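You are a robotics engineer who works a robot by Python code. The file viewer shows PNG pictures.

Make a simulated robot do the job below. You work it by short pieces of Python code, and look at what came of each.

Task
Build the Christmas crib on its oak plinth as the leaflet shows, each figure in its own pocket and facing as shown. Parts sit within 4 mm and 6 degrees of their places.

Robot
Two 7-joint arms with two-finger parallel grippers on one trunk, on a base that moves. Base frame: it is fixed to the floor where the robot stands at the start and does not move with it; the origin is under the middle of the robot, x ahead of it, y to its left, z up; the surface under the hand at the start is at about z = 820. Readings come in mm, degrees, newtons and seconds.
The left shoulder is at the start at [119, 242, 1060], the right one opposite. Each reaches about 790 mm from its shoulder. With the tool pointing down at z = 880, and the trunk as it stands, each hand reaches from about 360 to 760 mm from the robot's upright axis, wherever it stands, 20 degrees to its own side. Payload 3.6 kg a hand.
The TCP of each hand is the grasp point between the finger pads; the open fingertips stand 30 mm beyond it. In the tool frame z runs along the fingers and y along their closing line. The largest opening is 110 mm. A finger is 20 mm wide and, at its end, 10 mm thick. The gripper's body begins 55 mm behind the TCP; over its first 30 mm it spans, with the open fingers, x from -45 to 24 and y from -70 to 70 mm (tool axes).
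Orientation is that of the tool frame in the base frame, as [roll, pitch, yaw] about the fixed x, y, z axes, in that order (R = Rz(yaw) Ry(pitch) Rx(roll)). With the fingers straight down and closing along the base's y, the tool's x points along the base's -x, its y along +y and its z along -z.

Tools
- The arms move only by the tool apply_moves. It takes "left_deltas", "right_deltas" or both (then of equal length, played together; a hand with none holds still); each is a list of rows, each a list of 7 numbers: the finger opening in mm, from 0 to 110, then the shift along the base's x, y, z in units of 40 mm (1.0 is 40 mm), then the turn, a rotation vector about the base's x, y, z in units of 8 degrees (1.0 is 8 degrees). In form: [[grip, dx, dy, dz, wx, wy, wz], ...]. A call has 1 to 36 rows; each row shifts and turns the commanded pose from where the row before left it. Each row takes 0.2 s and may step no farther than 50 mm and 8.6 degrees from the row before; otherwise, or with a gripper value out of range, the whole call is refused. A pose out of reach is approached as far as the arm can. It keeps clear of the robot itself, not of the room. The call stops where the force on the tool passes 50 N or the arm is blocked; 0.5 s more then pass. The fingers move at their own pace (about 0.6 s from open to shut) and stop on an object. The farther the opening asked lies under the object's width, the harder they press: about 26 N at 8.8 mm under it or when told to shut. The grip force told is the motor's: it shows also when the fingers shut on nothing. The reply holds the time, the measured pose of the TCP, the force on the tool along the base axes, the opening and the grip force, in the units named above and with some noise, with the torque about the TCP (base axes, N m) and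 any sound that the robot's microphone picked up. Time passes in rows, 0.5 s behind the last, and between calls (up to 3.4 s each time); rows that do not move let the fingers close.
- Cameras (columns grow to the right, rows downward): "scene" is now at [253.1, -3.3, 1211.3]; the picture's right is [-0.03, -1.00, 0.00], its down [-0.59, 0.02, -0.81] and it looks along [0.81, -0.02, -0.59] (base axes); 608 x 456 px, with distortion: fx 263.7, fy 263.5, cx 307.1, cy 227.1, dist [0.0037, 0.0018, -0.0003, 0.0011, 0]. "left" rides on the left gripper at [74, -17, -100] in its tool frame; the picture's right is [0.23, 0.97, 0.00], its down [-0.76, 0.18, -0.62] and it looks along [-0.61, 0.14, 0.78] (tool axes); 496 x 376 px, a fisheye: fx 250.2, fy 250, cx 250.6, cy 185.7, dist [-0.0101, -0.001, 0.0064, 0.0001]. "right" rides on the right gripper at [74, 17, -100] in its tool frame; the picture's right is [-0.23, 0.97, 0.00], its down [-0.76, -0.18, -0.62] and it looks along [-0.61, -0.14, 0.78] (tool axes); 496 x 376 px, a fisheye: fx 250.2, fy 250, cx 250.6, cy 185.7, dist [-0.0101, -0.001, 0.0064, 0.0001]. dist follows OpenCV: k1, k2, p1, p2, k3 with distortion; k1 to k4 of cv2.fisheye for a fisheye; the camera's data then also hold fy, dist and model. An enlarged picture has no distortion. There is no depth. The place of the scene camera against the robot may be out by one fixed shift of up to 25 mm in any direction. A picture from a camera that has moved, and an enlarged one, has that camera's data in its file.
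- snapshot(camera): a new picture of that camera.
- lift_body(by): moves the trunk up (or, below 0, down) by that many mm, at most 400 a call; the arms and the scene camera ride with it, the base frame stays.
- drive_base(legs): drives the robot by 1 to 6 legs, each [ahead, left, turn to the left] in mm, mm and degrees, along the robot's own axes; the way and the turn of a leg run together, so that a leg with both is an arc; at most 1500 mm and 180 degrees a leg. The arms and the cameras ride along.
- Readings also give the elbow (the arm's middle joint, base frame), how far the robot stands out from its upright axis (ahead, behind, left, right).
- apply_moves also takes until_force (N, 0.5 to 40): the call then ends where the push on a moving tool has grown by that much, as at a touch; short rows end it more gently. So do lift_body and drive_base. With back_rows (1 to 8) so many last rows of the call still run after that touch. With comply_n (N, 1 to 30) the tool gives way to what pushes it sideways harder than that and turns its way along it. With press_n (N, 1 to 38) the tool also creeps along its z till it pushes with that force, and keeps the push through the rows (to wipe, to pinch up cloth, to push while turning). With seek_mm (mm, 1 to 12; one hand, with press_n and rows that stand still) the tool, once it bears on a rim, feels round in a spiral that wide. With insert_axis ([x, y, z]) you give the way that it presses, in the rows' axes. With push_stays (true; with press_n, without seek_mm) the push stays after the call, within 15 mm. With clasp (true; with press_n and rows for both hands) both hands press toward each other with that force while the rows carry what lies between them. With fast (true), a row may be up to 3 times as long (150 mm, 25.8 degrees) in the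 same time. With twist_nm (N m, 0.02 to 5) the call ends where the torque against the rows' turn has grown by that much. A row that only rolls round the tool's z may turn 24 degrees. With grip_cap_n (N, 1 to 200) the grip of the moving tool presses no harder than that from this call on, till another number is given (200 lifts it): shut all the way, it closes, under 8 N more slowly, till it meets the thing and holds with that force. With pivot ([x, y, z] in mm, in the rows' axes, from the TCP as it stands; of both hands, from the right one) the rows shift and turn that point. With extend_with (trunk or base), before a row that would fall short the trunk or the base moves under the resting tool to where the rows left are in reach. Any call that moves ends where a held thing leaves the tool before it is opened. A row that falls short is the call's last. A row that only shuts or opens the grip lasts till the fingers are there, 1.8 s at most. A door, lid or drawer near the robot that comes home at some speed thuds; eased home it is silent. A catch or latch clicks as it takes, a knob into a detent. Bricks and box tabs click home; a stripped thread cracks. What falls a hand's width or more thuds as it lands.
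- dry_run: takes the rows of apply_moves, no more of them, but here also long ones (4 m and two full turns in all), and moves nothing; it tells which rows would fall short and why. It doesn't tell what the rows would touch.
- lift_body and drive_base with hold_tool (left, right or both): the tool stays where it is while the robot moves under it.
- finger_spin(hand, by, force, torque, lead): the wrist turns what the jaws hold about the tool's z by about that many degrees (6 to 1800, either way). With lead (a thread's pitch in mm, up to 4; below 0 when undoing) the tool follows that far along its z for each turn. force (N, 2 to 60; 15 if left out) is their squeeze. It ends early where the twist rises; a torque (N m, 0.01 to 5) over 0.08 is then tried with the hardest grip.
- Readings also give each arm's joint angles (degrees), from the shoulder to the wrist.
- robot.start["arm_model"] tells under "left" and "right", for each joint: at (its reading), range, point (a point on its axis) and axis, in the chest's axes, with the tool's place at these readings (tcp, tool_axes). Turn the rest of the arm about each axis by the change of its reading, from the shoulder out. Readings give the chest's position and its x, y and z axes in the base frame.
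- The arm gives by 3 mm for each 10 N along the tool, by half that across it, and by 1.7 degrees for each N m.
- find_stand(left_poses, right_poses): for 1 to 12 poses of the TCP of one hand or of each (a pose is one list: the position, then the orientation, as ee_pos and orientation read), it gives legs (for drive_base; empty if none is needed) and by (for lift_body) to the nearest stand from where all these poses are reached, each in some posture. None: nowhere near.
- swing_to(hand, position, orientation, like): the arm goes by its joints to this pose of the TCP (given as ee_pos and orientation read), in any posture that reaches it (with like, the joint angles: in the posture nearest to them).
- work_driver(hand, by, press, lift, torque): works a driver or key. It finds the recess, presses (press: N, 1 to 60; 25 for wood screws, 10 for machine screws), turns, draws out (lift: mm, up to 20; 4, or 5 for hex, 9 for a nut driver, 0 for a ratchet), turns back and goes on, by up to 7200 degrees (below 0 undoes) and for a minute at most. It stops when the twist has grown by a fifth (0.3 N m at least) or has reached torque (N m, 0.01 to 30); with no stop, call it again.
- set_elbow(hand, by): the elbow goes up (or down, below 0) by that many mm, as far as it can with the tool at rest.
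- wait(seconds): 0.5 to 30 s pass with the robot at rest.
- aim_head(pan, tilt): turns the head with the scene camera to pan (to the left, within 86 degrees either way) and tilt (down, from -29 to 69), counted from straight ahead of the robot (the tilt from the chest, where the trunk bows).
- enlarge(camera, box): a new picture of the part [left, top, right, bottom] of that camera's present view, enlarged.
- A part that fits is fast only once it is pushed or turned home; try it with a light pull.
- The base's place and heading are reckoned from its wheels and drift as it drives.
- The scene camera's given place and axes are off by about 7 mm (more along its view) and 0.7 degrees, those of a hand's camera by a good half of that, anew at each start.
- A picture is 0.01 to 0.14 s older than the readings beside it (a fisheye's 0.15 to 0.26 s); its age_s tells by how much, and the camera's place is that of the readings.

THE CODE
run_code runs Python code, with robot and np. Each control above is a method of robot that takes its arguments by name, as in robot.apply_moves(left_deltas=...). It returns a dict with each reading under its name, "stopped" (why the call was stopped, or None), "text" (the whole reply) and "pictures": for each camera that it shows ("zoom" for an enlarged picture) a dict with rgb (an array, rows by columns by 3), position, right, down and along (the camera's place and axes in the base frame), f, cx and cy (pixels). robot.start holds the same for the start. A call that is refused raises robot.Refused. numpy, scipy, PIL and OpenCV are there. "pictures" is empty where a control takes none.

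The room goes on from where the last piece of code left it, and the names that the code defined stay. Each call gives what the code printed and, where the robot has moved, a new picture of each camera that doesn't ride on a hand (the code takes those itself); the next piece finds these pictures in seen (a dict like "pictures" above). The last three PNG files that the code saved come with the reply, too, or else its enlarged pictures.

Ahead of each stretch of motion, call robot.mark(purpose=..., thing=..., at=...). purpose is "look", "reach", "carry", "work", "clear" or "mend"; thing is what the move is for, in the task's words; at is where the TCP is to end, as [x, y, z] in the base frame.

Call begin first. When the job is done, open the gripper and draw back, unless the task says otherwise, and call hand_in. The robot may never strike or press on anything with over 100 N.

Request:
begin()

```text
The code runs in /workdir/runs/start0.
t: 0.0
left_ee_pos: [471.4, 225.5, 1072.0]
left_orientation: [-180.0, -0.1, -180.0]
left_force: [0.0, -0.9, -0.3]
left_torque: [0.01, 0.02, 0.01]
left_grip_width: 110.1
left_grasp_force: 0.0
left_joint angles: [141.3, 48.0, -96.7, 106.5, 163.7, -127.5, 105.5]
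left_elbow: [310.8, 453.1, 1189.0]
right_ee_pos: [386.9, -143.4, 1166.9]
right_orientation: [-180.0, -0.1, -180.0]
right_force: [-0.8, -0.5, -1.3]
right_torque: [0.01, 0.03, 0.03]
right_grip_width: 109.9
right_grasp_force: 0.0
right_joint angles: [153.2, 36.1, -88.9, 105.3, -94.1, 134.3, -153.6]
right_elbow: [301.8, -402.5, 1258.4]
trunk travel left (down, up): [-179.0, 584.0]
robot x, y, heading: [1.9, -2.6, -0.1]
stands out: [526.0, 270.0, 522.0, 463.0]
chest position: [100.0, 1.2, 1065.4]
chest axes: [[0.9609, 0.0, -0.277], [0.0, 1.0, 0.0], [0.277, 0.0, 0.9609]]
head pan, tilt: [-1.7, 36.2]
at 0 s; pictures: scene
```

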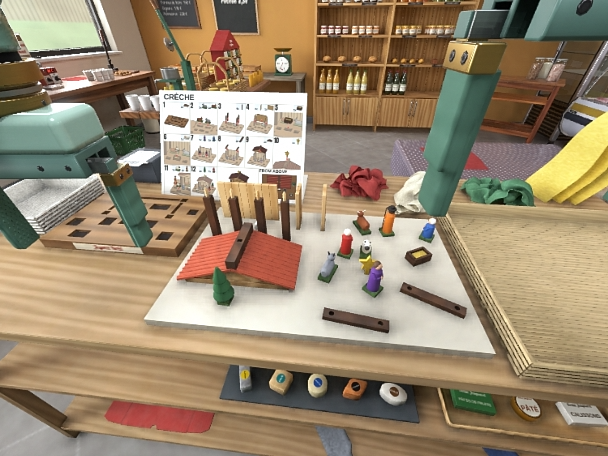

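```python
from PIL import Image
import cv2
def save(p,name):
    Image.fromarray(np.asarray(p['rgb']).astype('uint8')).save(name)
r=robot.enlarge(camera='scene',box=[155,85,310,201])
p=r['pictures']['zoom']; print(p['rgb'].shape, {k:v for k,v in p.items() if k!='rgb'})
save(p,'a.png')
r=robot.enlarge(camera='scene',box=[30,170,230,320]);save(r['pictures']['zoom'],'b.png')
r=robot.enlarge(camera='scene',box=[290,190,490,340]);save(r['pictures']['zoom'],'c.png')
print(robot.start.keys())
print(robot.start['arm_model'])
```

```text
(454, 608, 3) {'position': array([ 253.1,   -3.3, 1211.3]), 'right': array([-2.970e-02, -9.996e-01,  1.000e-04]), 'down': array([-0.5902,  0.0175, -0.8071]), 'along': array([ 0.8067, -0.024 , -0.5904]), 'f': 1034.0, 'cx': 596.5, 'cy': 556.5, 'age_s': 0.034}
dict_keys(['stopped', 'text', 't', 'left_ee_pos', 'left_orientation', 'left_force', 'left_torque', 'left_grip_width', 'left_grasp_force', 'left_joint angles', 'left_elbow', 'right_ee_pos', 'right_orientation', 'right_force', 'right_torque', 'right_grip_width', 'right_grasp_force', 'right_joint angles', 'right_elbow', 'trunk travel left (down, up)', 'robot x, y, heading', 'stands out', 'chest position', 'chest axes', 'head pan, tilt', 'pictures', 'arm_model'])
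{'left': {'at': [141.26, 48.01, -96.75, 106.5, 163.69, -127.52, 105.54], 'range': [[-66.0, 170.0], [-23.0, 147.0], [-147.0, 147.0], [2.0, 144.0], [-164.0, 164.0], [-164.0, 164.0], [-172.0, 172.0]], 'point': [[19.3, 173.6, 0.1], [19.3, 241.7, 0.1], [58.4, 311.2, 49.0], [165.9, 454.2, 177.7], [220.1, 391.3, 227.2], [300.8, 225.2, 292.5], [316.0, 225.3, 239.7]], 'axis': [[0.0, -1.0, 0.0], [-0.7804, 0.0, 0.6253], [-0.4183, -0.7433, -0.5221], [0.7203, 0.0787, -0.6891], [-0.4117, 0.848, -0.3336], [-0.9404, 0.2313, 0.2494], [-0.277, 0.0, 0.9609]], 'slides': [False, False, False, False, False, False, False], 'tcp': [353.4, 225.3, 109.9], 'tool_axes': [[-0.9609, -0.0008, -0.277], [-0.0008, 1.0, -0.0002], [0.277, 0.0, -0.9609]]}, 'right': {'at': [153.23, 36.11, -88.91, 105.27, -94.1, 134.27, -153.6], 'range': [[-66.0, 170.0], [-23.0, 147.0], [-147.0, 147.0], [2.0, 144.0], [-164.0, 164.0], [-164.0, 164.0], [-172.0, 172.0]], 'point': [[19.3, -173.7, 0.1], [19.3, -241.8, 0.1], [53.3, -296.9, 67.7], [139.9, -402.1, 240.8], [165.3, -326.3, 295.3], [193.4, -143.3, 359.1], [208.6, -143.3, 306.2]], 'axis': [[0.0, -1.0, 0.0], [0.8931, 0.0, -0.4499], [0.3635, -0.5894, 0.7215], [-0.898, -0.0154, 0.4398], [0.1436, 0.9344, 0.3259], [-0.2319, 0.7756, -0.587], [0.2766, 0.0002, -0.961]], 'slides': [False, False, False, False, False, False, False], 'tcp': [246.0, -143.3, 176.5], 'tool_axes': [[-0.961, -0.0002, -0.2766], [-0.0002, 1.0, 0.0001], [0.2766, 0.0002, -0.961]]}}
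at 0 s; pictures: a.png, b.png, c.png
```

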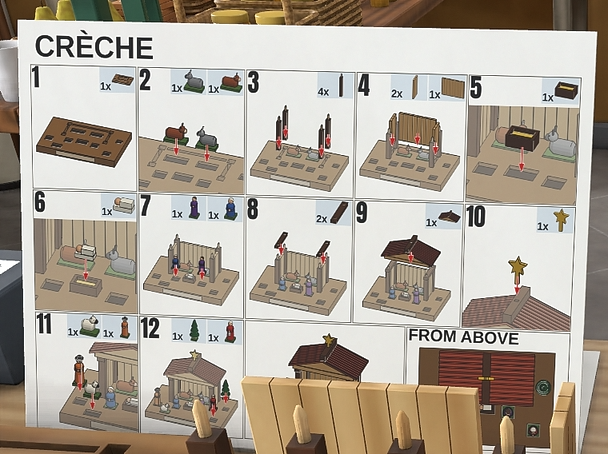

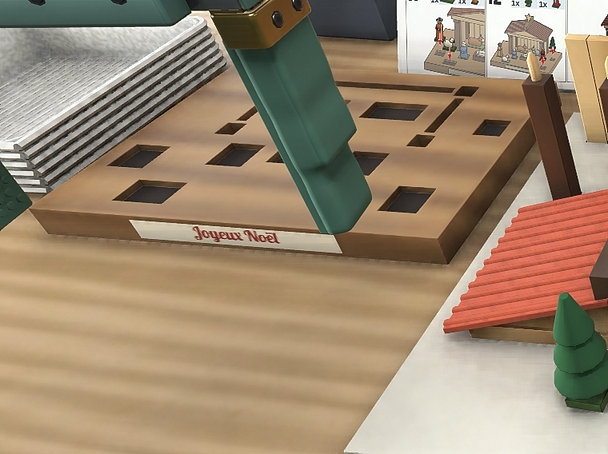

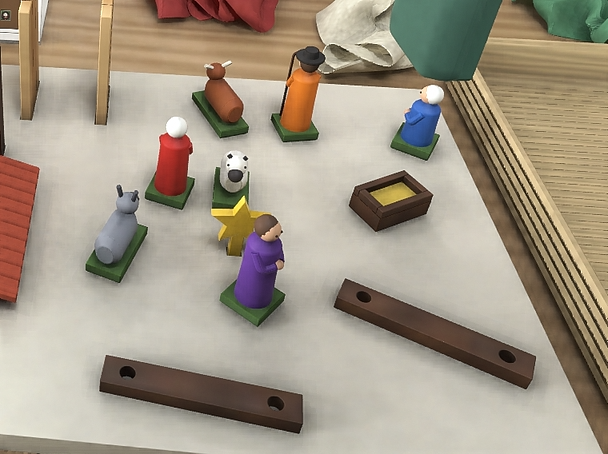

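```python
def zoom(box,name,cam='scene',up=1.6):
    r=robot.enlarge(camera=cam,box=box); p=r['pictures']['zoom']
    im=Image.fromarray(np.asarray(p['rgb']).astype('uint8'))
    if up!=1: im=im.resize((int(im.width*up),int(im.height*up)),Image.LANCZOS)
    im.save(name); return p
zoom([160,98,235,154],'a.png');zoom([228,98,303,154],'b.png');zoom([160,140,235,196],'c.png')
```

```text
at 0 s; pictures: a.png, b.png, c.png
```

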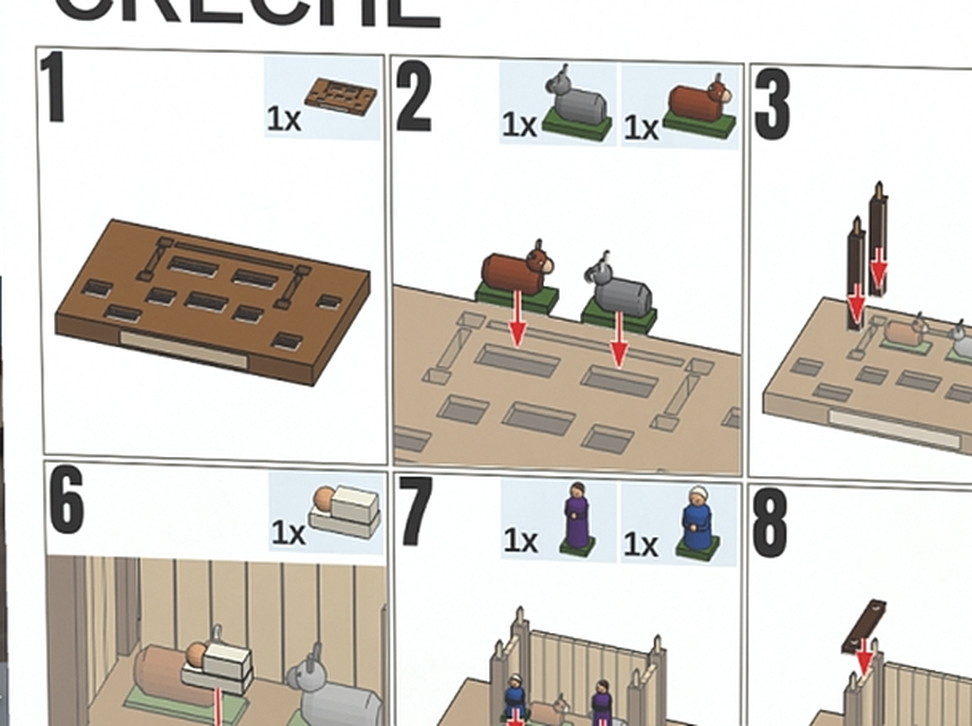

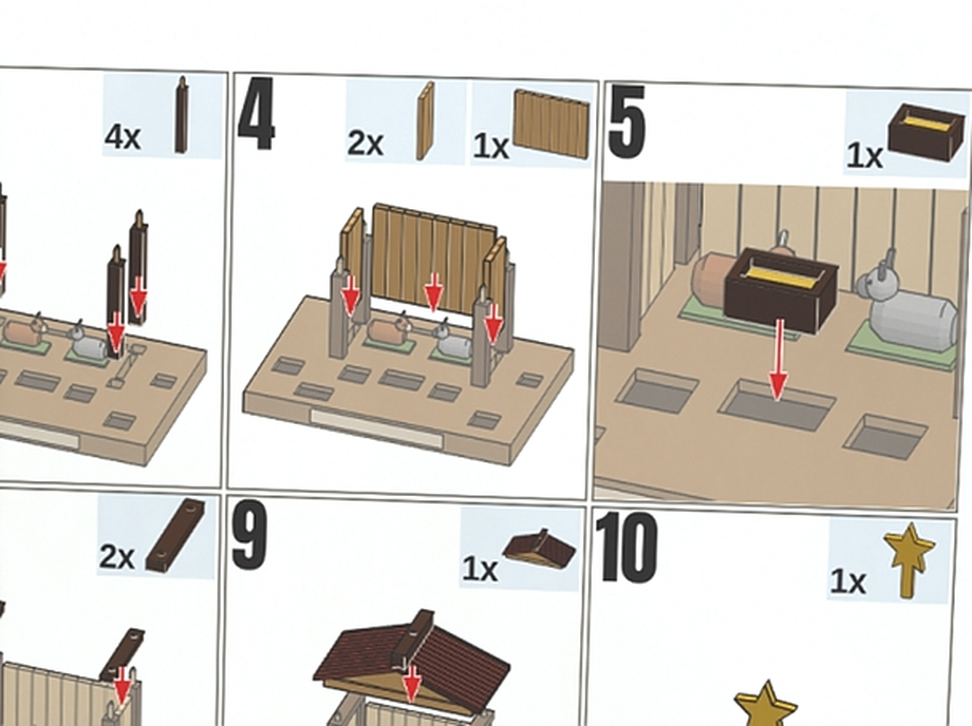

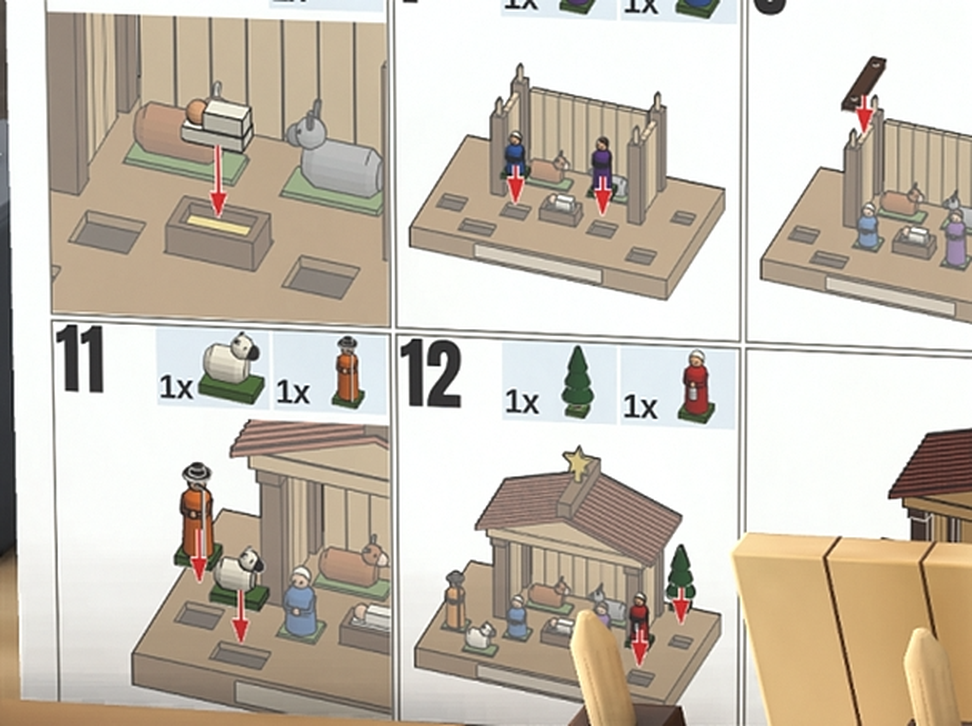

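```python
zoom([228,135,306,196],'a.png')
for c,n in (('left','b.png'),('right','c.png')):
    r=robot.snapshot(camera=c); p=r['pictures'][c]; save(p,n); print({k:v for k,v in p.items() if k!='rgb'})
print({k:v for k,v in robot.start['pictures']['scene'].items() if k!='rgb'})
```

```text
{'position': array([ 396.6,  207.7, 1171.8]), 'right': array([-0.2305,  0.9731, -0.0012]), 'down': array([0.7611, 0.181 , 0.6228]), 'along': array([ 0.6062,  0.1427, -0.7824]), 'f': 250.2, 'cx': 250.6, 'cy': 185.7, 'fy': 250.0, 'dist': array([-0.0101, -0.001 ,  0.0064,  0.0001]), 'model': 'fisheye', 'age_s': 0.209}
{'position': array([ 312.6, -125.5, 1267.6]), 'right': array([ 0.2254,  0.9743, -0.    ]), 'down': array([ 0.7618, -0.1763,  0.6234]), 'along': array([ 0.6073, -0.1406, -0.7819]), 'f': 250.2, 'cx': 250.6, 'cy': 185.7, 'fy': 250.0, 'dist': array([-0.0101, -0.001 ,  0.0064,  0.0001]), 'model': 'fisheye', 'age_s': 0.217}
{'position': array([ 253.1,   -3.3, 1211.3]), 'right': array([-2.970e-02, -9.996e-01,  1.000e-04]), 'down': array([-0.5902,  0.0175, -0.8071]), 'along': array([ 0.8067, -0.024 , -0.5904]), 'f': 263.7, 'cx': 307.1, 'cy': 227.1, 'fy': 263.5, 'dist': array([ 0.0037,  0.0018, -0.0003,  0.0011,  0.    ]), 'model': 'radial', 'age_s': 0.034}
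at 0 s; pictures: a.png, b.png, c.png
```

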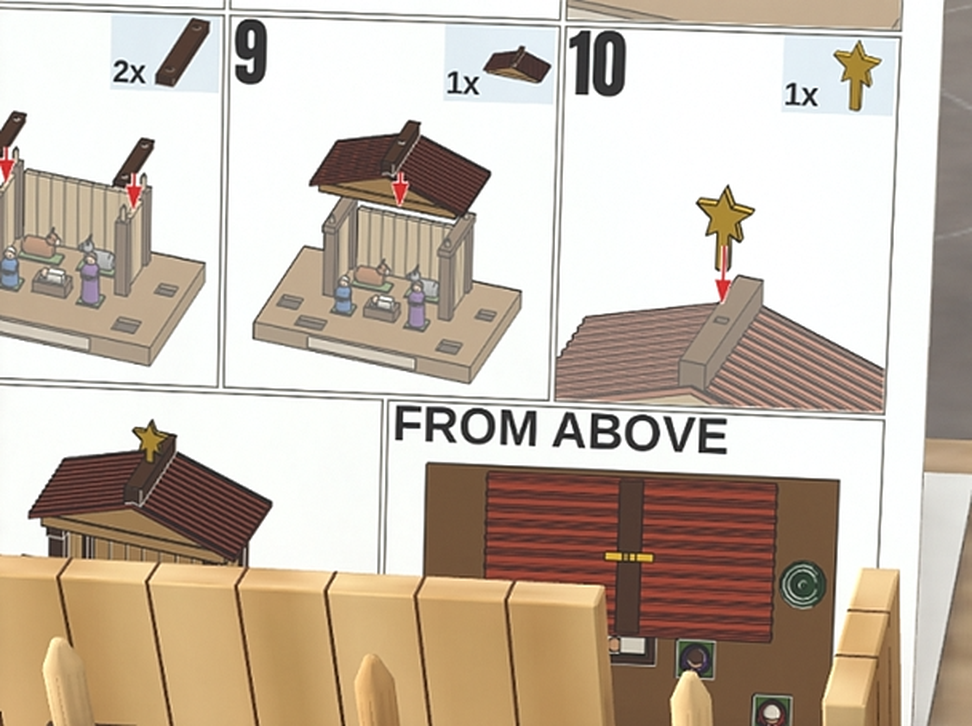

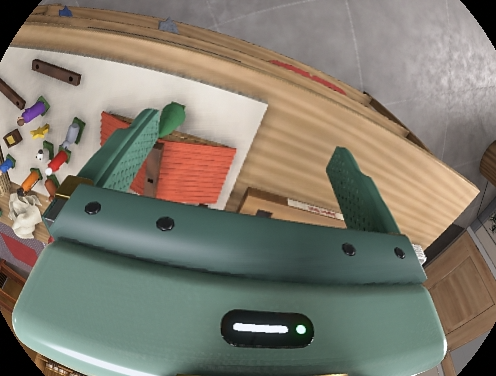

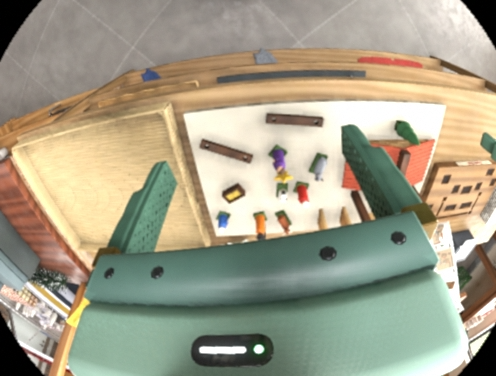

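```python
zoom([165,165,335,295],'a.png');
zoom([180,90,450,260],'b.png',cam='right');
zoom([0,40,260,240],'c.png',cam='left');
```

```text
at 0 s; pictures: a.png, b.png, c.png
```

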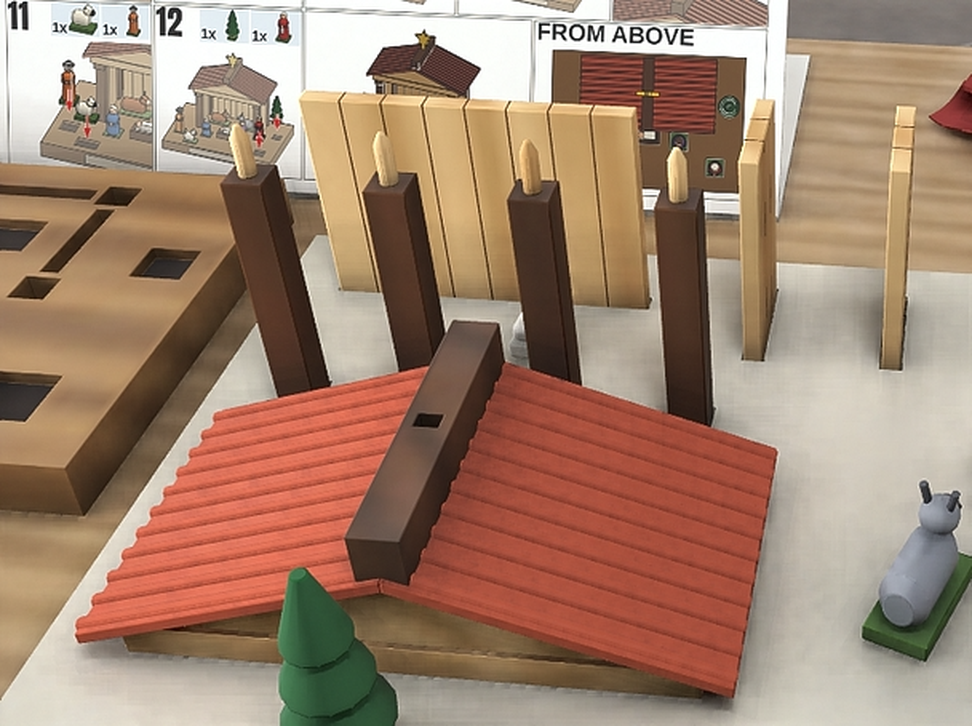

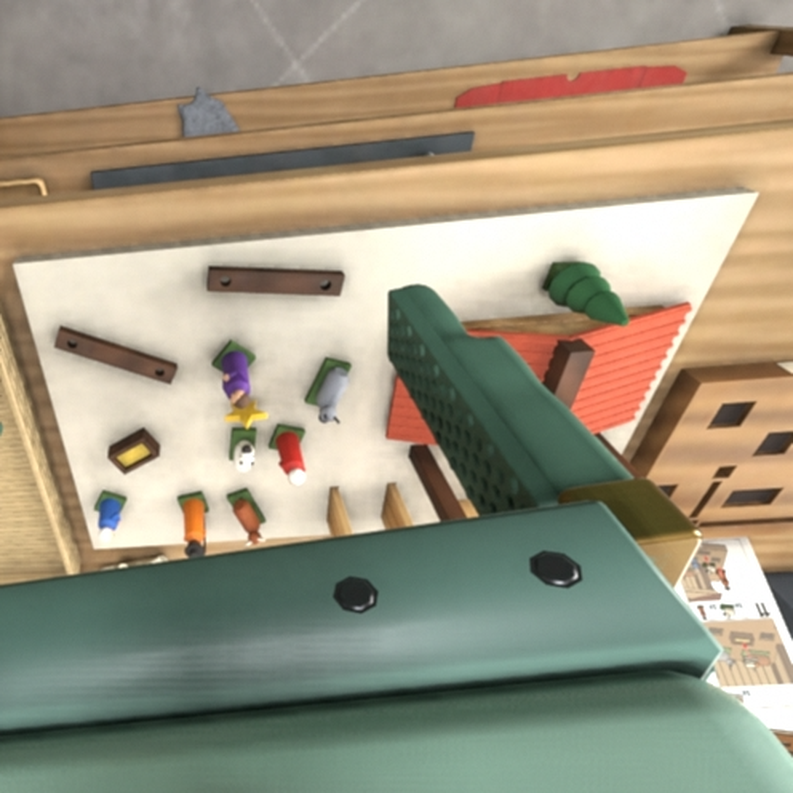

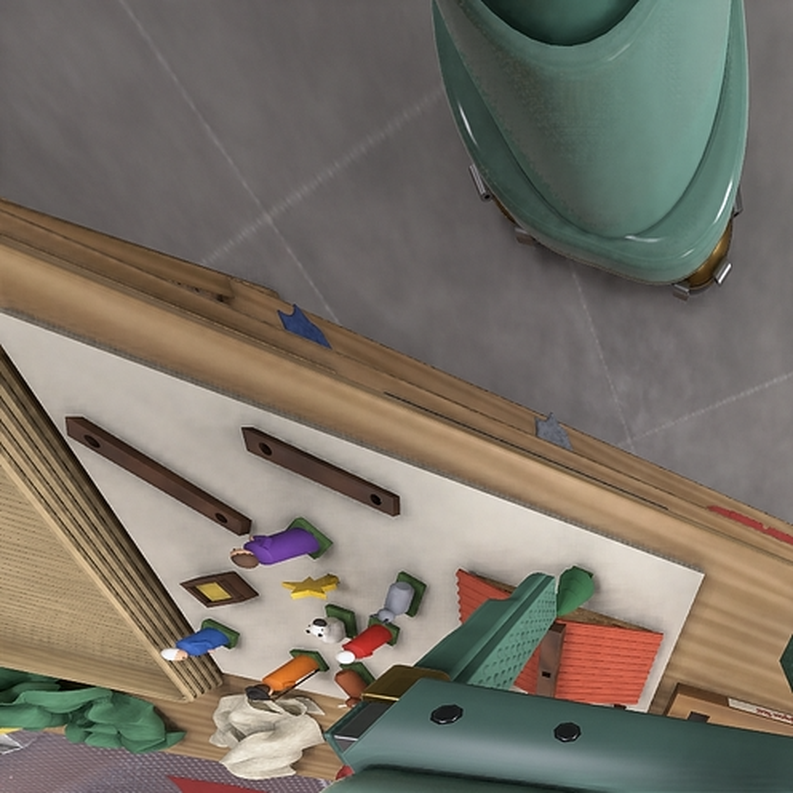

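```python
from scipy.spatial.transform import Rotation as Rot
from scipy.optimize import least_squares
import pickle, os
def camR(p): return np.array([p['right'],p['down'],p['along']],float).T
def orth(R):
    U,_,V=np.linalg.svd(R); return U@V
def unproj(p,u,v):
    m=p.get('model'); fy=p.get('fy',p['f'])
    x=(u-p['cx'])/p['f']; y=(v-p['cy'])/fy
    if m=='fisheye':
        k=p['dist']; td=np.hypot(x,y); t=td
        for _ in range(20): t=td/(1+k[0]*t**2+k[1]*t**4+k[2]*t**6+k[3]*t**8)
        s=np.sin(t)/max(td,1e-9); return np.array([x*s,y*s,np.cos(t)])
    if m=='radial':
        K=np.array([[p['f'],0,p['cx']],[0,fy,p['cy']],[0,0,1]])
        x,y=cv2.undistortPoints(np.array([[[u,v]]],float),K,np.array(p['dist'],float))[0,0]
    d=np.array([x,y,1.]); return d/np.linalg.norm(d)
def ray(p,u,v): return np.array(p['position'],float), orth(camR(p))@unproj(p,u,v)
def onz(p,u,v,z):
    o,d=ray(p,u,v); return o+d*(z-o[2])/d[2]
def proj(p,P):
    P=np.asarray(P,float); Q=(P-np.array(p['position']))@orth(camR(p))
    m=p.get('model'); fy=p.get('fy',p['f'])
    if m=='fisheye':
        k=p['dist']; r=np.hypot(Q[...,0],Q[...,1]); t=np.arctan2(r,Q[...,2])
        td=t*(1+k[0]*t**2+k[1]*t**4+k[2]*t**6+k[3]*t**8); s=td/np.maximum(r,1e-9)
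        x=Q[...,0]*s;y=Q[...,1]*s
    else:
        x=Q[...,0]/Q[...,2]; y=Q[...,1]/Q[...,2]
        if m=='radial':
            k1,k2,p1,p2,k3=p['dist']; r2=x*x+y*y; c=1+k1*r2+k2*r2*r2+k3*r2**3
            x,y=x*c+2*p1*x*y+p2*(r2+2*x*x), y*c+p1*(r2+2*y*y)+2*p2*x*y
    return np.stack([x*p['f']+p['cx'],y*fy+p['cy']],-1)
def tri(obs):
    A=np.zeros((3,3));b=np.zeros(3);rs=[]
    for p,u,v in obs:
        o,d=ray(p,u,v);M=np.eye(3)-np.outer(d,d);A+=M;b+=M@o;rs.append((o,M))
    X=np.linalg.solve(A,b); return X,[round(float(np.linalg.norm(M@(X-o))),1) for o,M in rs]
def topmap(p,z,xr,yr,s=3,grid=20):
    xs=np.arange(xr[1],xr[0],-1/s); ys=np.arange(yr[1],yr[0],-1/s)
    Y,X=np.meshgrid(ys,xs); uv=proj(p,np.stack([X,Y,np.full_like(X,z)],-1)).astype('float32')
    im=cv2.remap(np.asarray(p['rgb']).astype('uint8'),uv[...,0],uv[...,1],cv2.INTER_CUBIC)
    im=np.ascontiguousarray(im)
    if grid:
        ov=im.copy()
        for x in np.arange(np.ceil(xr[0]/grid)*grid,xr[1],grid):
            r=int(round((xr[1]-x)*s)); cv2.line(ov,(0,r),(im.shape[1],r),(0,255,255),1); cv2.putText(im,str(int(x)),(2,r-2),0,0.4,(0,0,255),1);cv2.putText(ov,str(int(x)),(2,r-2),0,0.4,(0,0,255),1)
        for y in np.arange(np.ceil(yr[0]/grid)*grid,yr[1],grid):
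            c=int(round((yr[1]-y)*s)); cv2.line(ov,(c,0),(c,im.shape[0]),(0,255,255),1); cv2.putText(im,str(int(y)),(c+2,12),0,0.4,(0,0,255),1);cv2.putText(ov,str(int(y)),(c+2,12),0,0.4,(0,0,255),1)
        im=cv2.addWeighted(ov,0.35,im,0.65,0)
    return im
def sv(im,n): Image.fromarray(im).save(n)
S0=robot.snapshot(camera='scene')['pictures']['scene']
L0=robot.snapshot(camera='left')['pictures']['left']
R0=robot.snapshot(camera='right')['pictures']['right']
zs=robot.enlarge(camera='scene',box=[20,160,500,380])['pictures']['zoom']
sv(topmap(zs,835,(400,950),(-330,650),s=1.3,grid=50),'a.png')
sv(topmap(R0,835,(400,950),(-330,650),s=1.3,grid=50),'b.png')
sv(topmap(L0,835,(400,950),(-330,650),s=1.3,grid=50),'c.png')
```

```text
at 0 s; pictures: a.png, b.png, c.png
```

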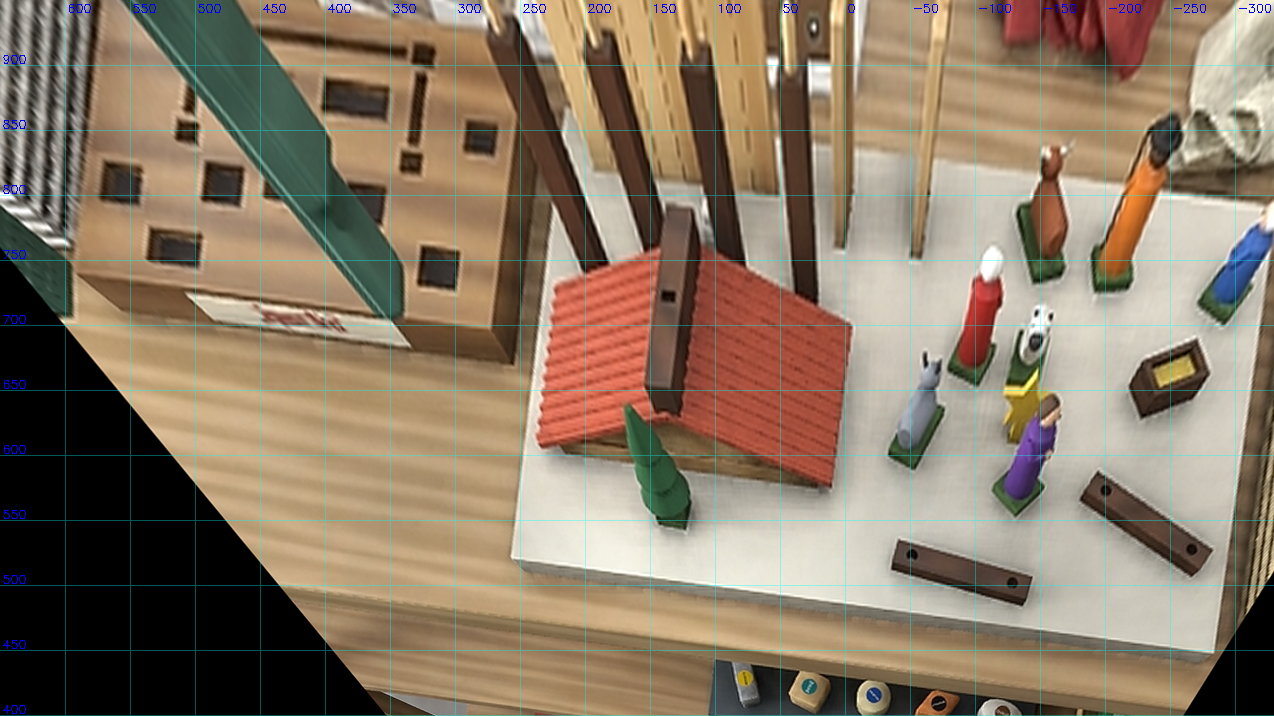

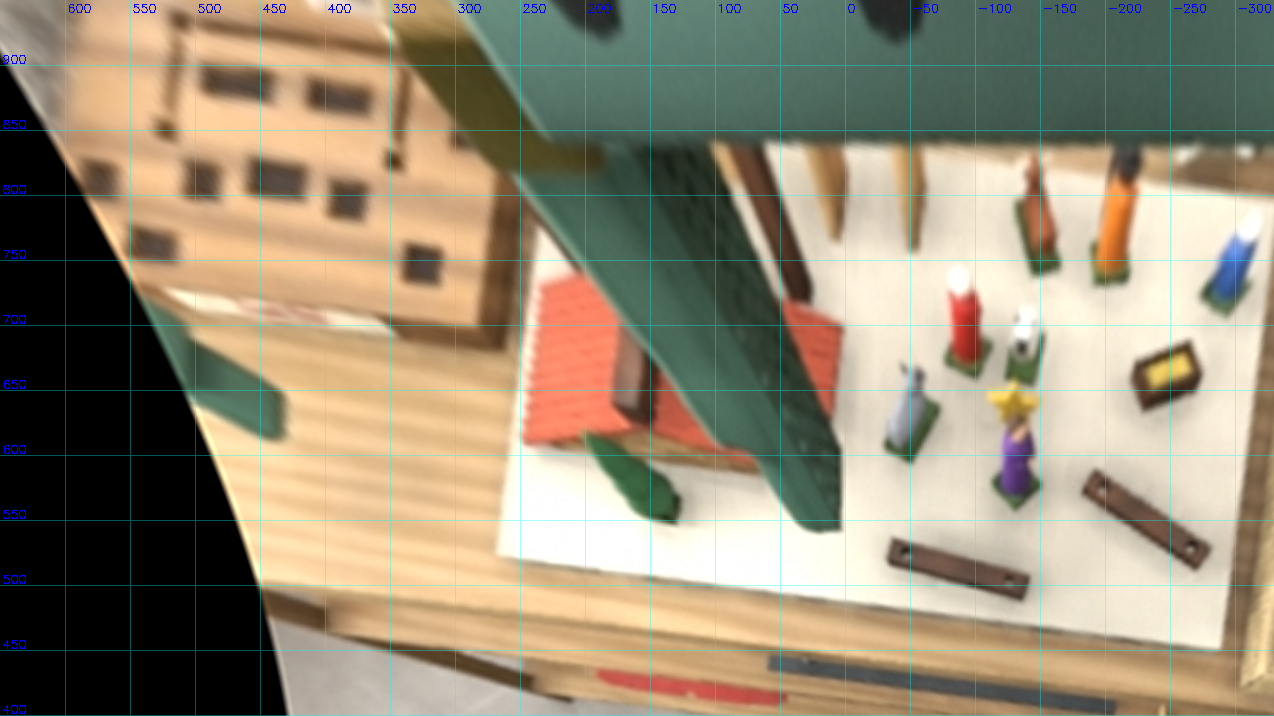

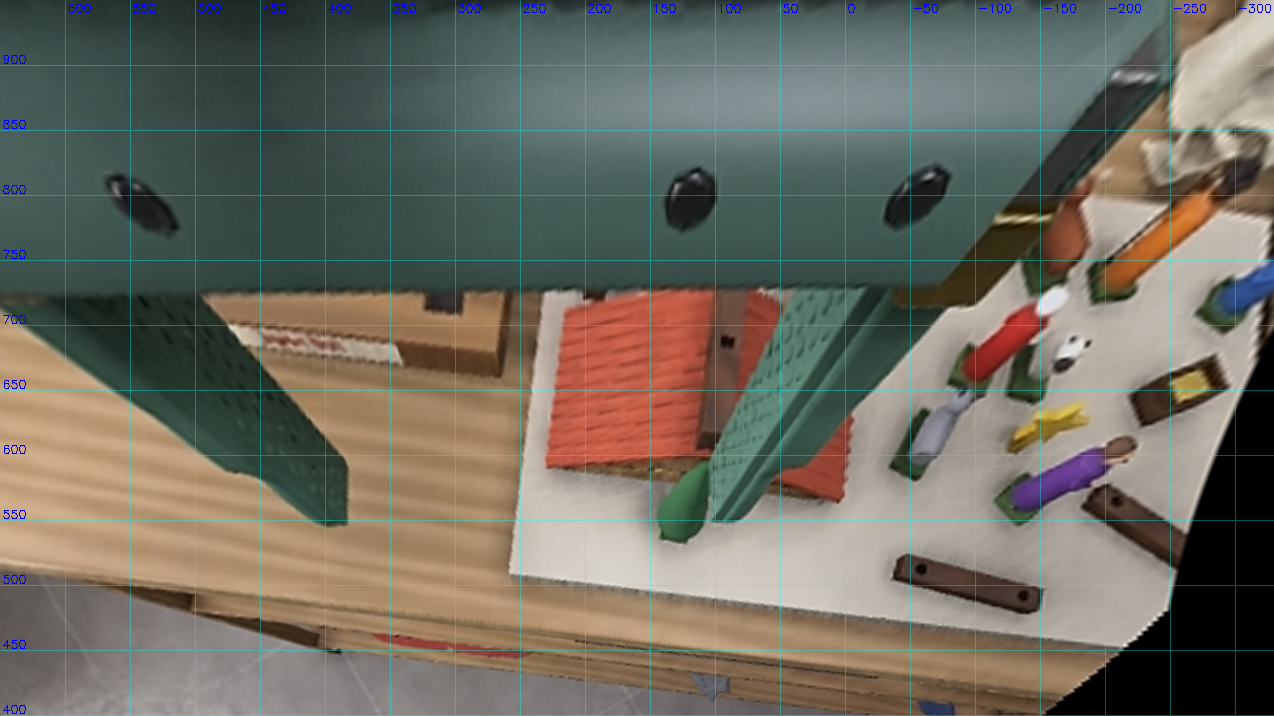

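```python
zl=zoom([60,0,250,110],'a.png',cam='left')
zl=zoom([0,0,496,376],'b.png',cam='left')
print({k:v for k,v in zl.items() if k!='rgb'})
zl=robot.enlarge(camera='left',box=[0,40,260,240])['pictures']['zoom']
print({k:v for k,v in zl.items() if k!='rgb'}, zl['rgb'].shape)
for (u,v,z) in [(690,290,60),(720,270,60),(500,215,60),(680,280,150),(600,270,150),(480,150,150),(660,235,250)]:
    print(u,v,z,onz(zl,u/1.6,v/1.6,z).round())
D=lambda x,y,z,yaw=180:[x,y,z,180,0,yaw]
tests={'plinth':[D(900,505,950,172),D(795,540,880,172),D(900,410,950,172),D(730,300,880,172)],
'plinth+left tray':[D(900,505,950,172),D(795,540,880,172),D(900,410,950,172),D(730,300,880,172),D(780,-50,930,172),D(720,30,930,172),D(560,130,880,172)],
'all':[D(900,505,950,172),D(795,540,880,172),D(900,410,950,172),D(720,-290,880,172),D(765,-150,870,172),D(545,-230,860,172)]}
for k,v in tests.items():
    try: print(k,robot.find_stand(left_poses=v)['text'])
    except Exception as e: print(k,e)
```

```text
{'position': array([ 396.6,  207.7, 1171.8]), 'right': array([-0.2305,  0.9731, -0.0012]), 'down': array([0.7611, 0.181 , 0.6228]), 'along': array([ 0.6062,  0.1427, -0.7824]), 'f': 115.6, 'cx': 247.8, 'cy': 247.8, 'age_s': 0.209}
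{'position': array([ 396.6,  207.7, 1171.8]), 'right': array([-0.2305,  0.9731, -0.0012]), 'down': array([0.7611, 0.181 , 0.6228]), 'along': array([ 0.6062,  0.1427, -0.7824]), 'f': 198.6, 'cx': 425.8, 'cy': 425.8, 'age_s': 0.209} (496, 496, 3)
690 290 60 [155. 169.  60.]
720 270 60 [112. 227.  60.]
500 215 60 [ 148. -237.   60.]
680 280 150 [166. 149. 150.]
600 270 150 [191. -11. 150.]
480 150 150 [ 105. -227.  150.]
660 235 250 [148. 109. 250.]
plinth legs: [[225.0, 225.0, 0.0], [0.0, 0.0, -30.0]]
by: 0.0
plinth+left tray legs: [[225.0, 225.0, 0.0], [0.0, 0.0, -30.0]]
by: 0.0
all legs: [[225.0, 150.0, 0.0], [0.0, 0.0, -60.0]]
by: 0.0
at 0 s; pictures: scene, a.png, b.png
```

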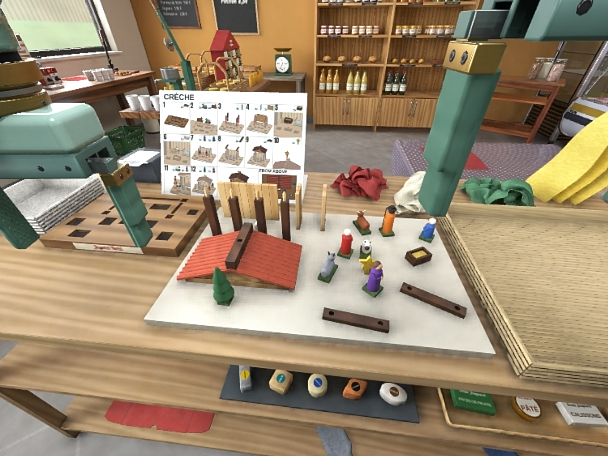

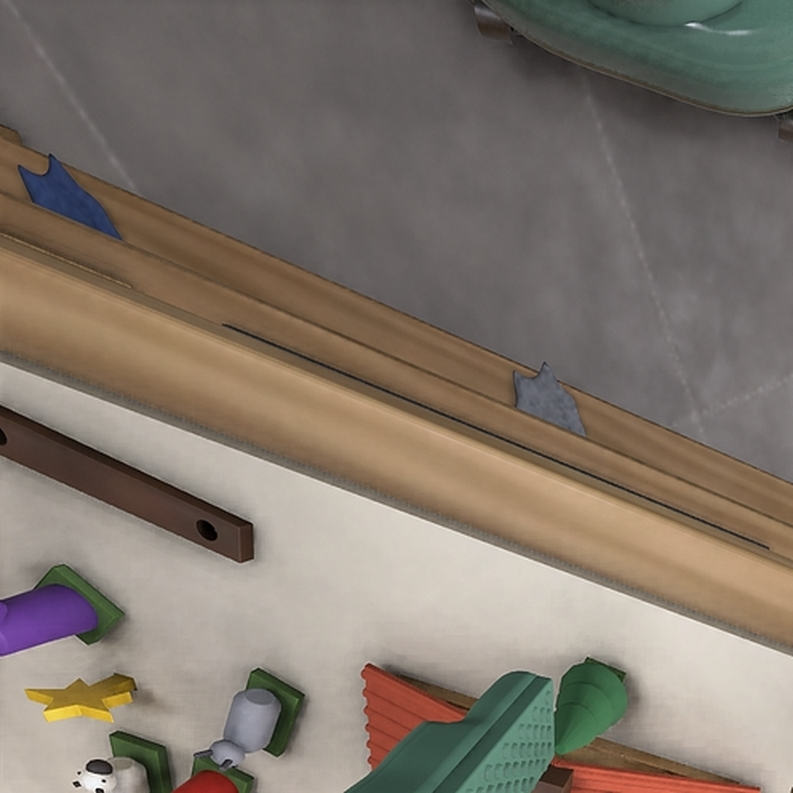

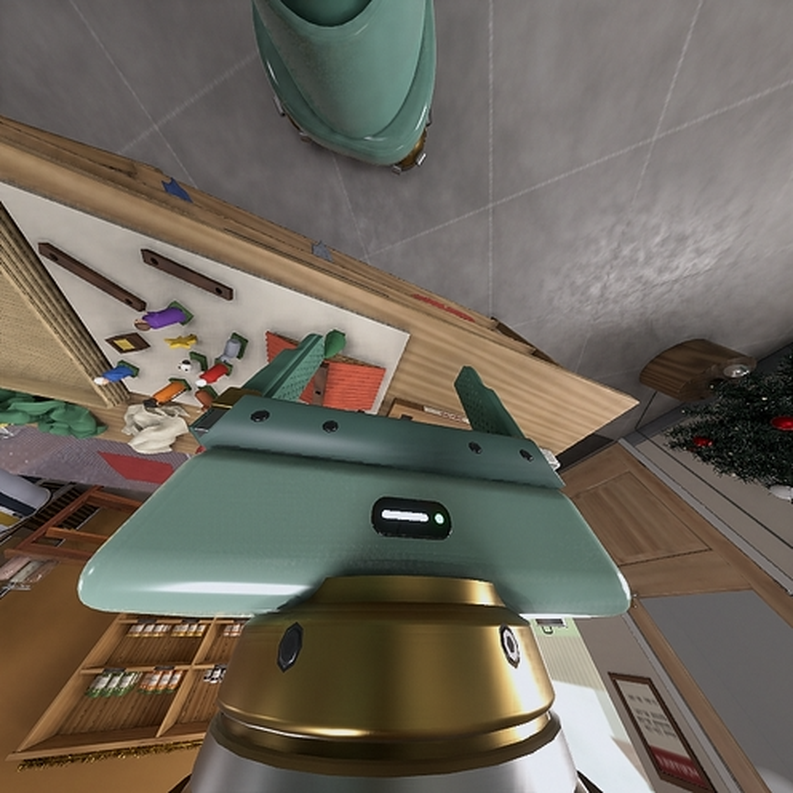

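```python
Z={}
Z['s1']=zoom([312,222,402,300],'a.png');Z['s2']=zoom([345,198,445,273],'b.png');Z['s3']=zoom([315,270,475,345],'c.png')
for k in Z: print(k,Z[k]['rgb'].shape,Z[k]['f'])
```

```text
s1 (454, 608, 3) 1535.9
s2 (454, 608, 3) 1597.3
s3 (454, 608, 3) 1006.2
at 0 s; pictures: a.png, b.png, c.png
```

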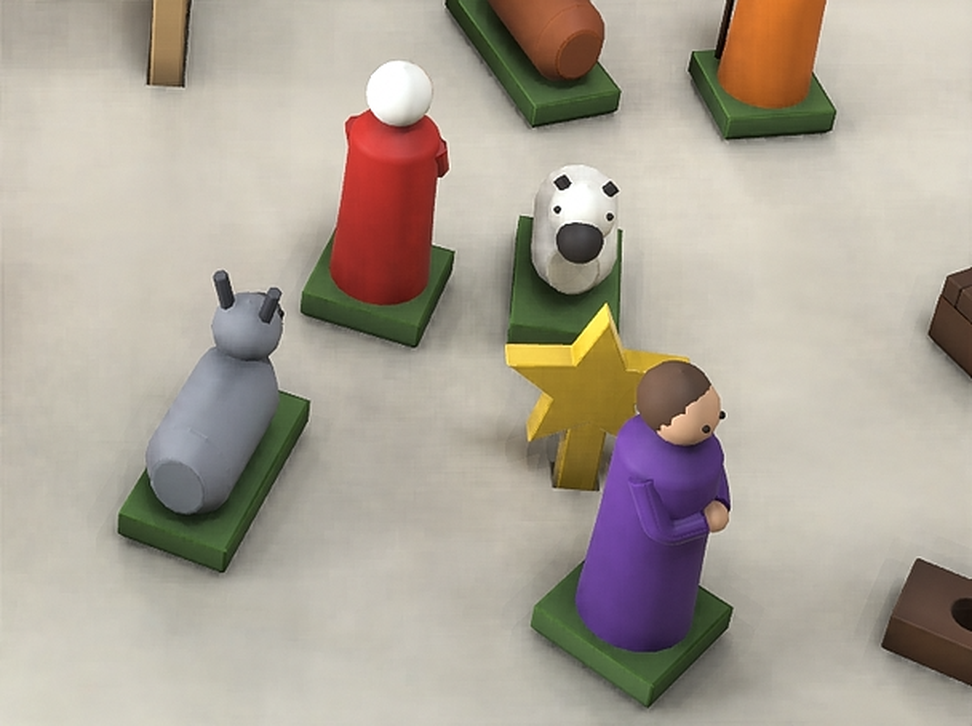

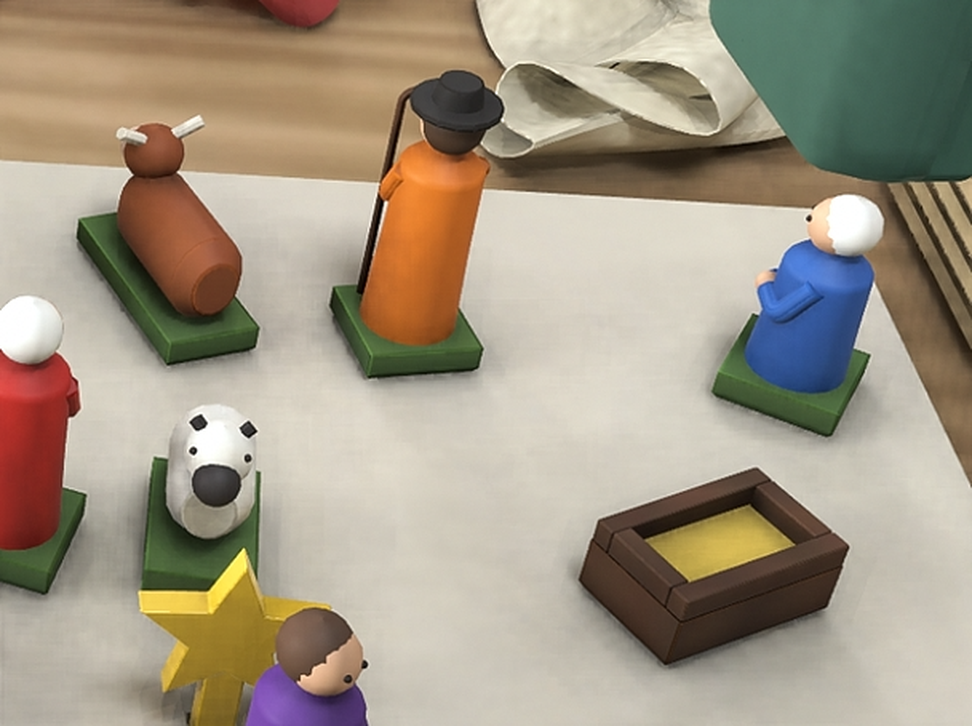

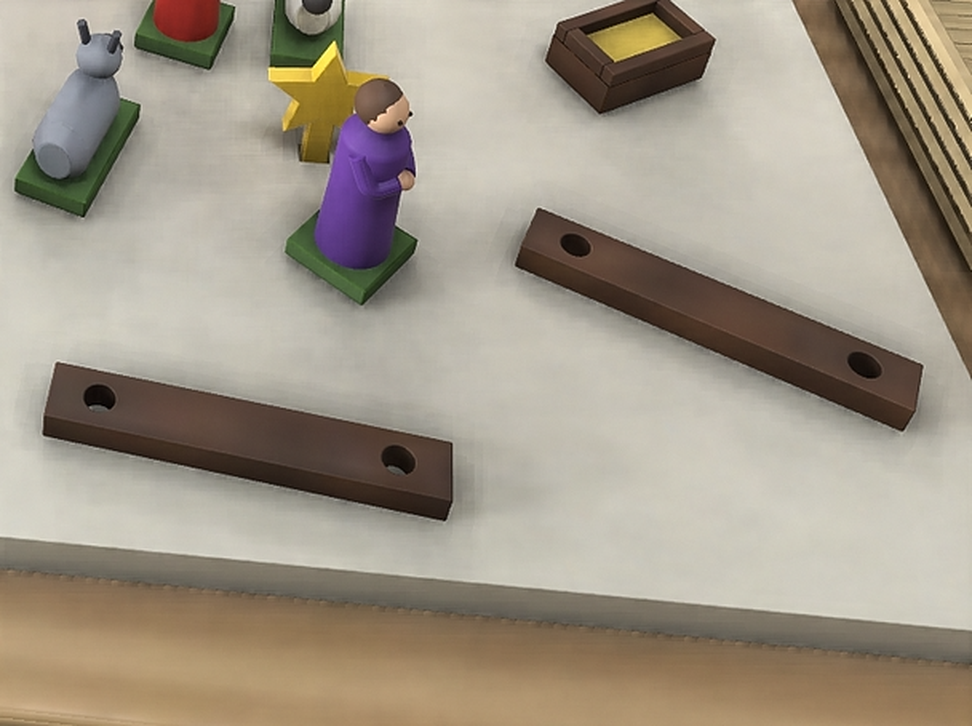

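```python
Z['l1']=zoom([0,85,100,185],'a.png',cam='left',up=2);Z['r1']=zoom([195,105,335,240],'b.png',cam='right',up=2);Z['l2']=zoom([150,85,330,225],'c.png',cam='left',up=2)
for k in Z: print(k,Z[k]['rgb'].shape,Z[k]['f'])
```

```text
s1 (454, 608, 3) 1535.9
s2 (454, 608, 3) 1597.3
s3 (454, 608, 3) 1006.2
l1 (496, 496, 3) 469.6
r1 (496, 496, 3) 827.2
l2 (496, 496, 3) 617.6
at 0 s; pictures: a.png, b.png, c.png
```

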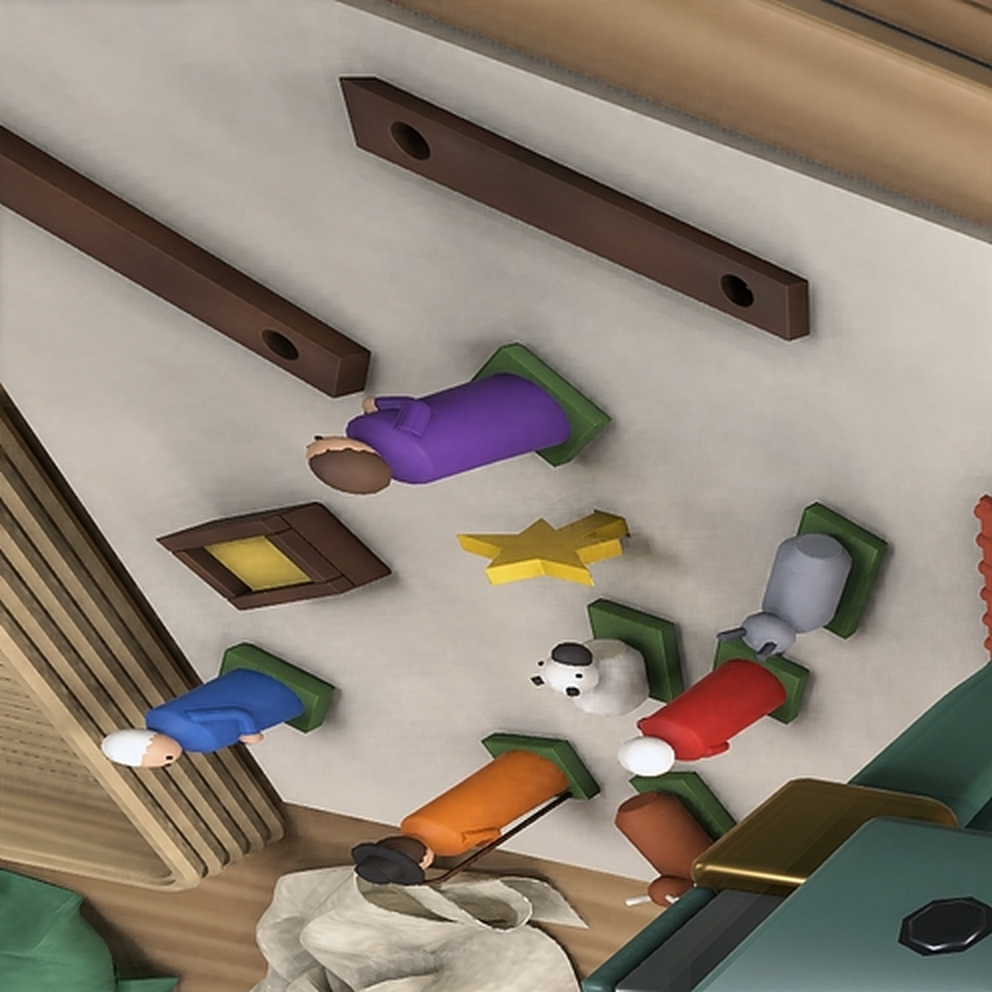

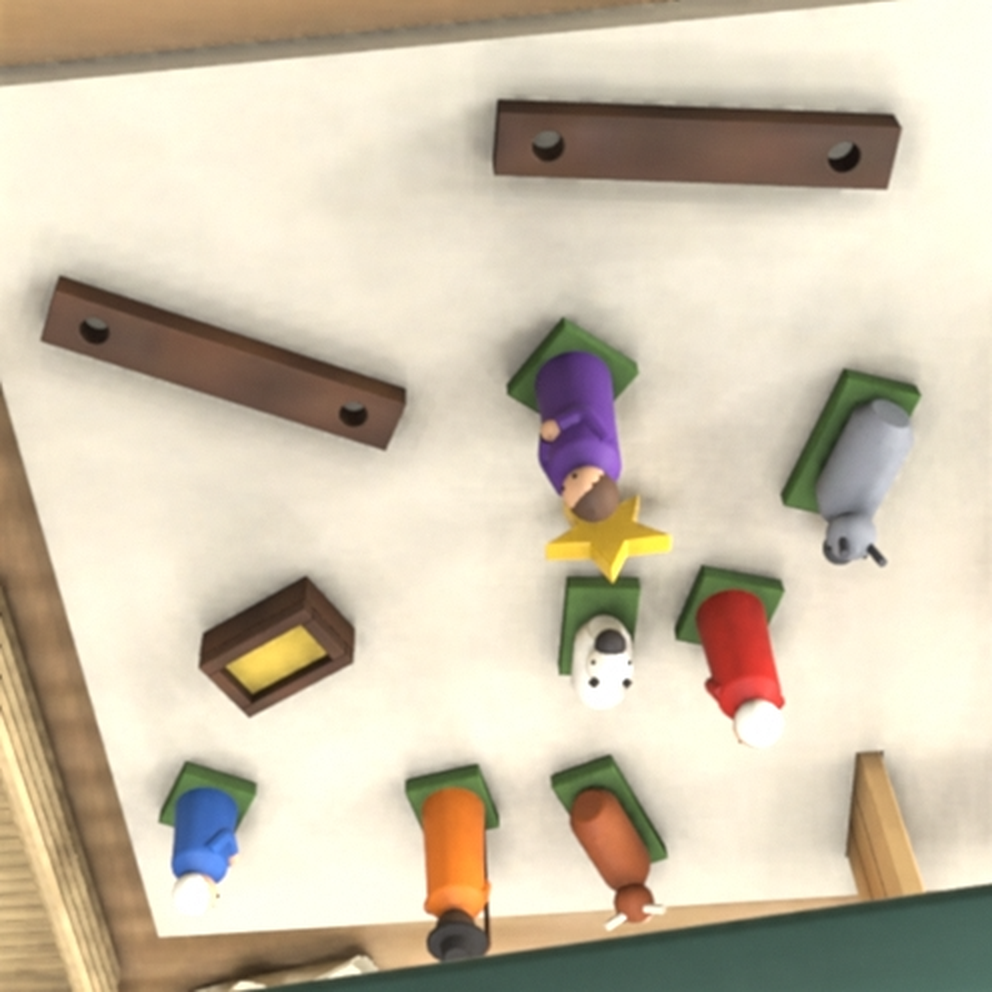

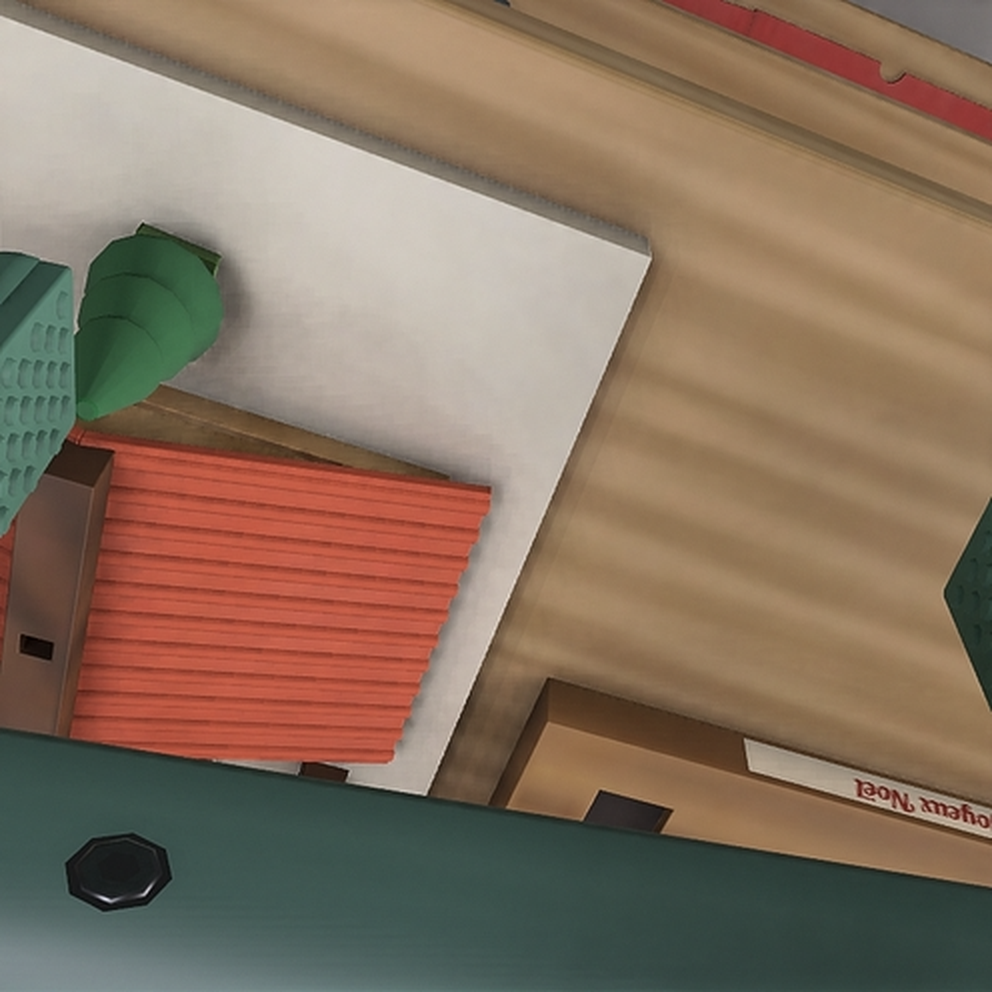

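```python
for k in ('s1','s2','s3'): Z[k]['up']=1.6
for k in ('l1','r1','l2'): Z[k]['up']=2
def zoom(box,name,cam='scene',up=1.6):
    r=robot.enlarge(camera=cam,box=[int(round(b)) for b in box]); p=r['pictures']['zoom']
    im=Image.fromarray(np.asarray(p['rgb']).astype('uint8'))
    if up!=1: im=im.resize((int(round(im.width*up)),int(round(im.height*up))),Image.LANCZOS)
    if name: im.save(name)
    p['up']=up; p['cam']=cam; return p
def px(p,U,V): 
    u=p.get('up',1); return (U+.5)/u-.5,(V+.5)/u-.5
Z['s4']=zoom([140,215,310,335],'a.png');Z['s5']=zoom([195,172,335,250],'b.png');Z['s6']=zoom([35,175,215,265],'c.png')
```

```text
at 0 s; pictures: a.png, b.png, c.png
```

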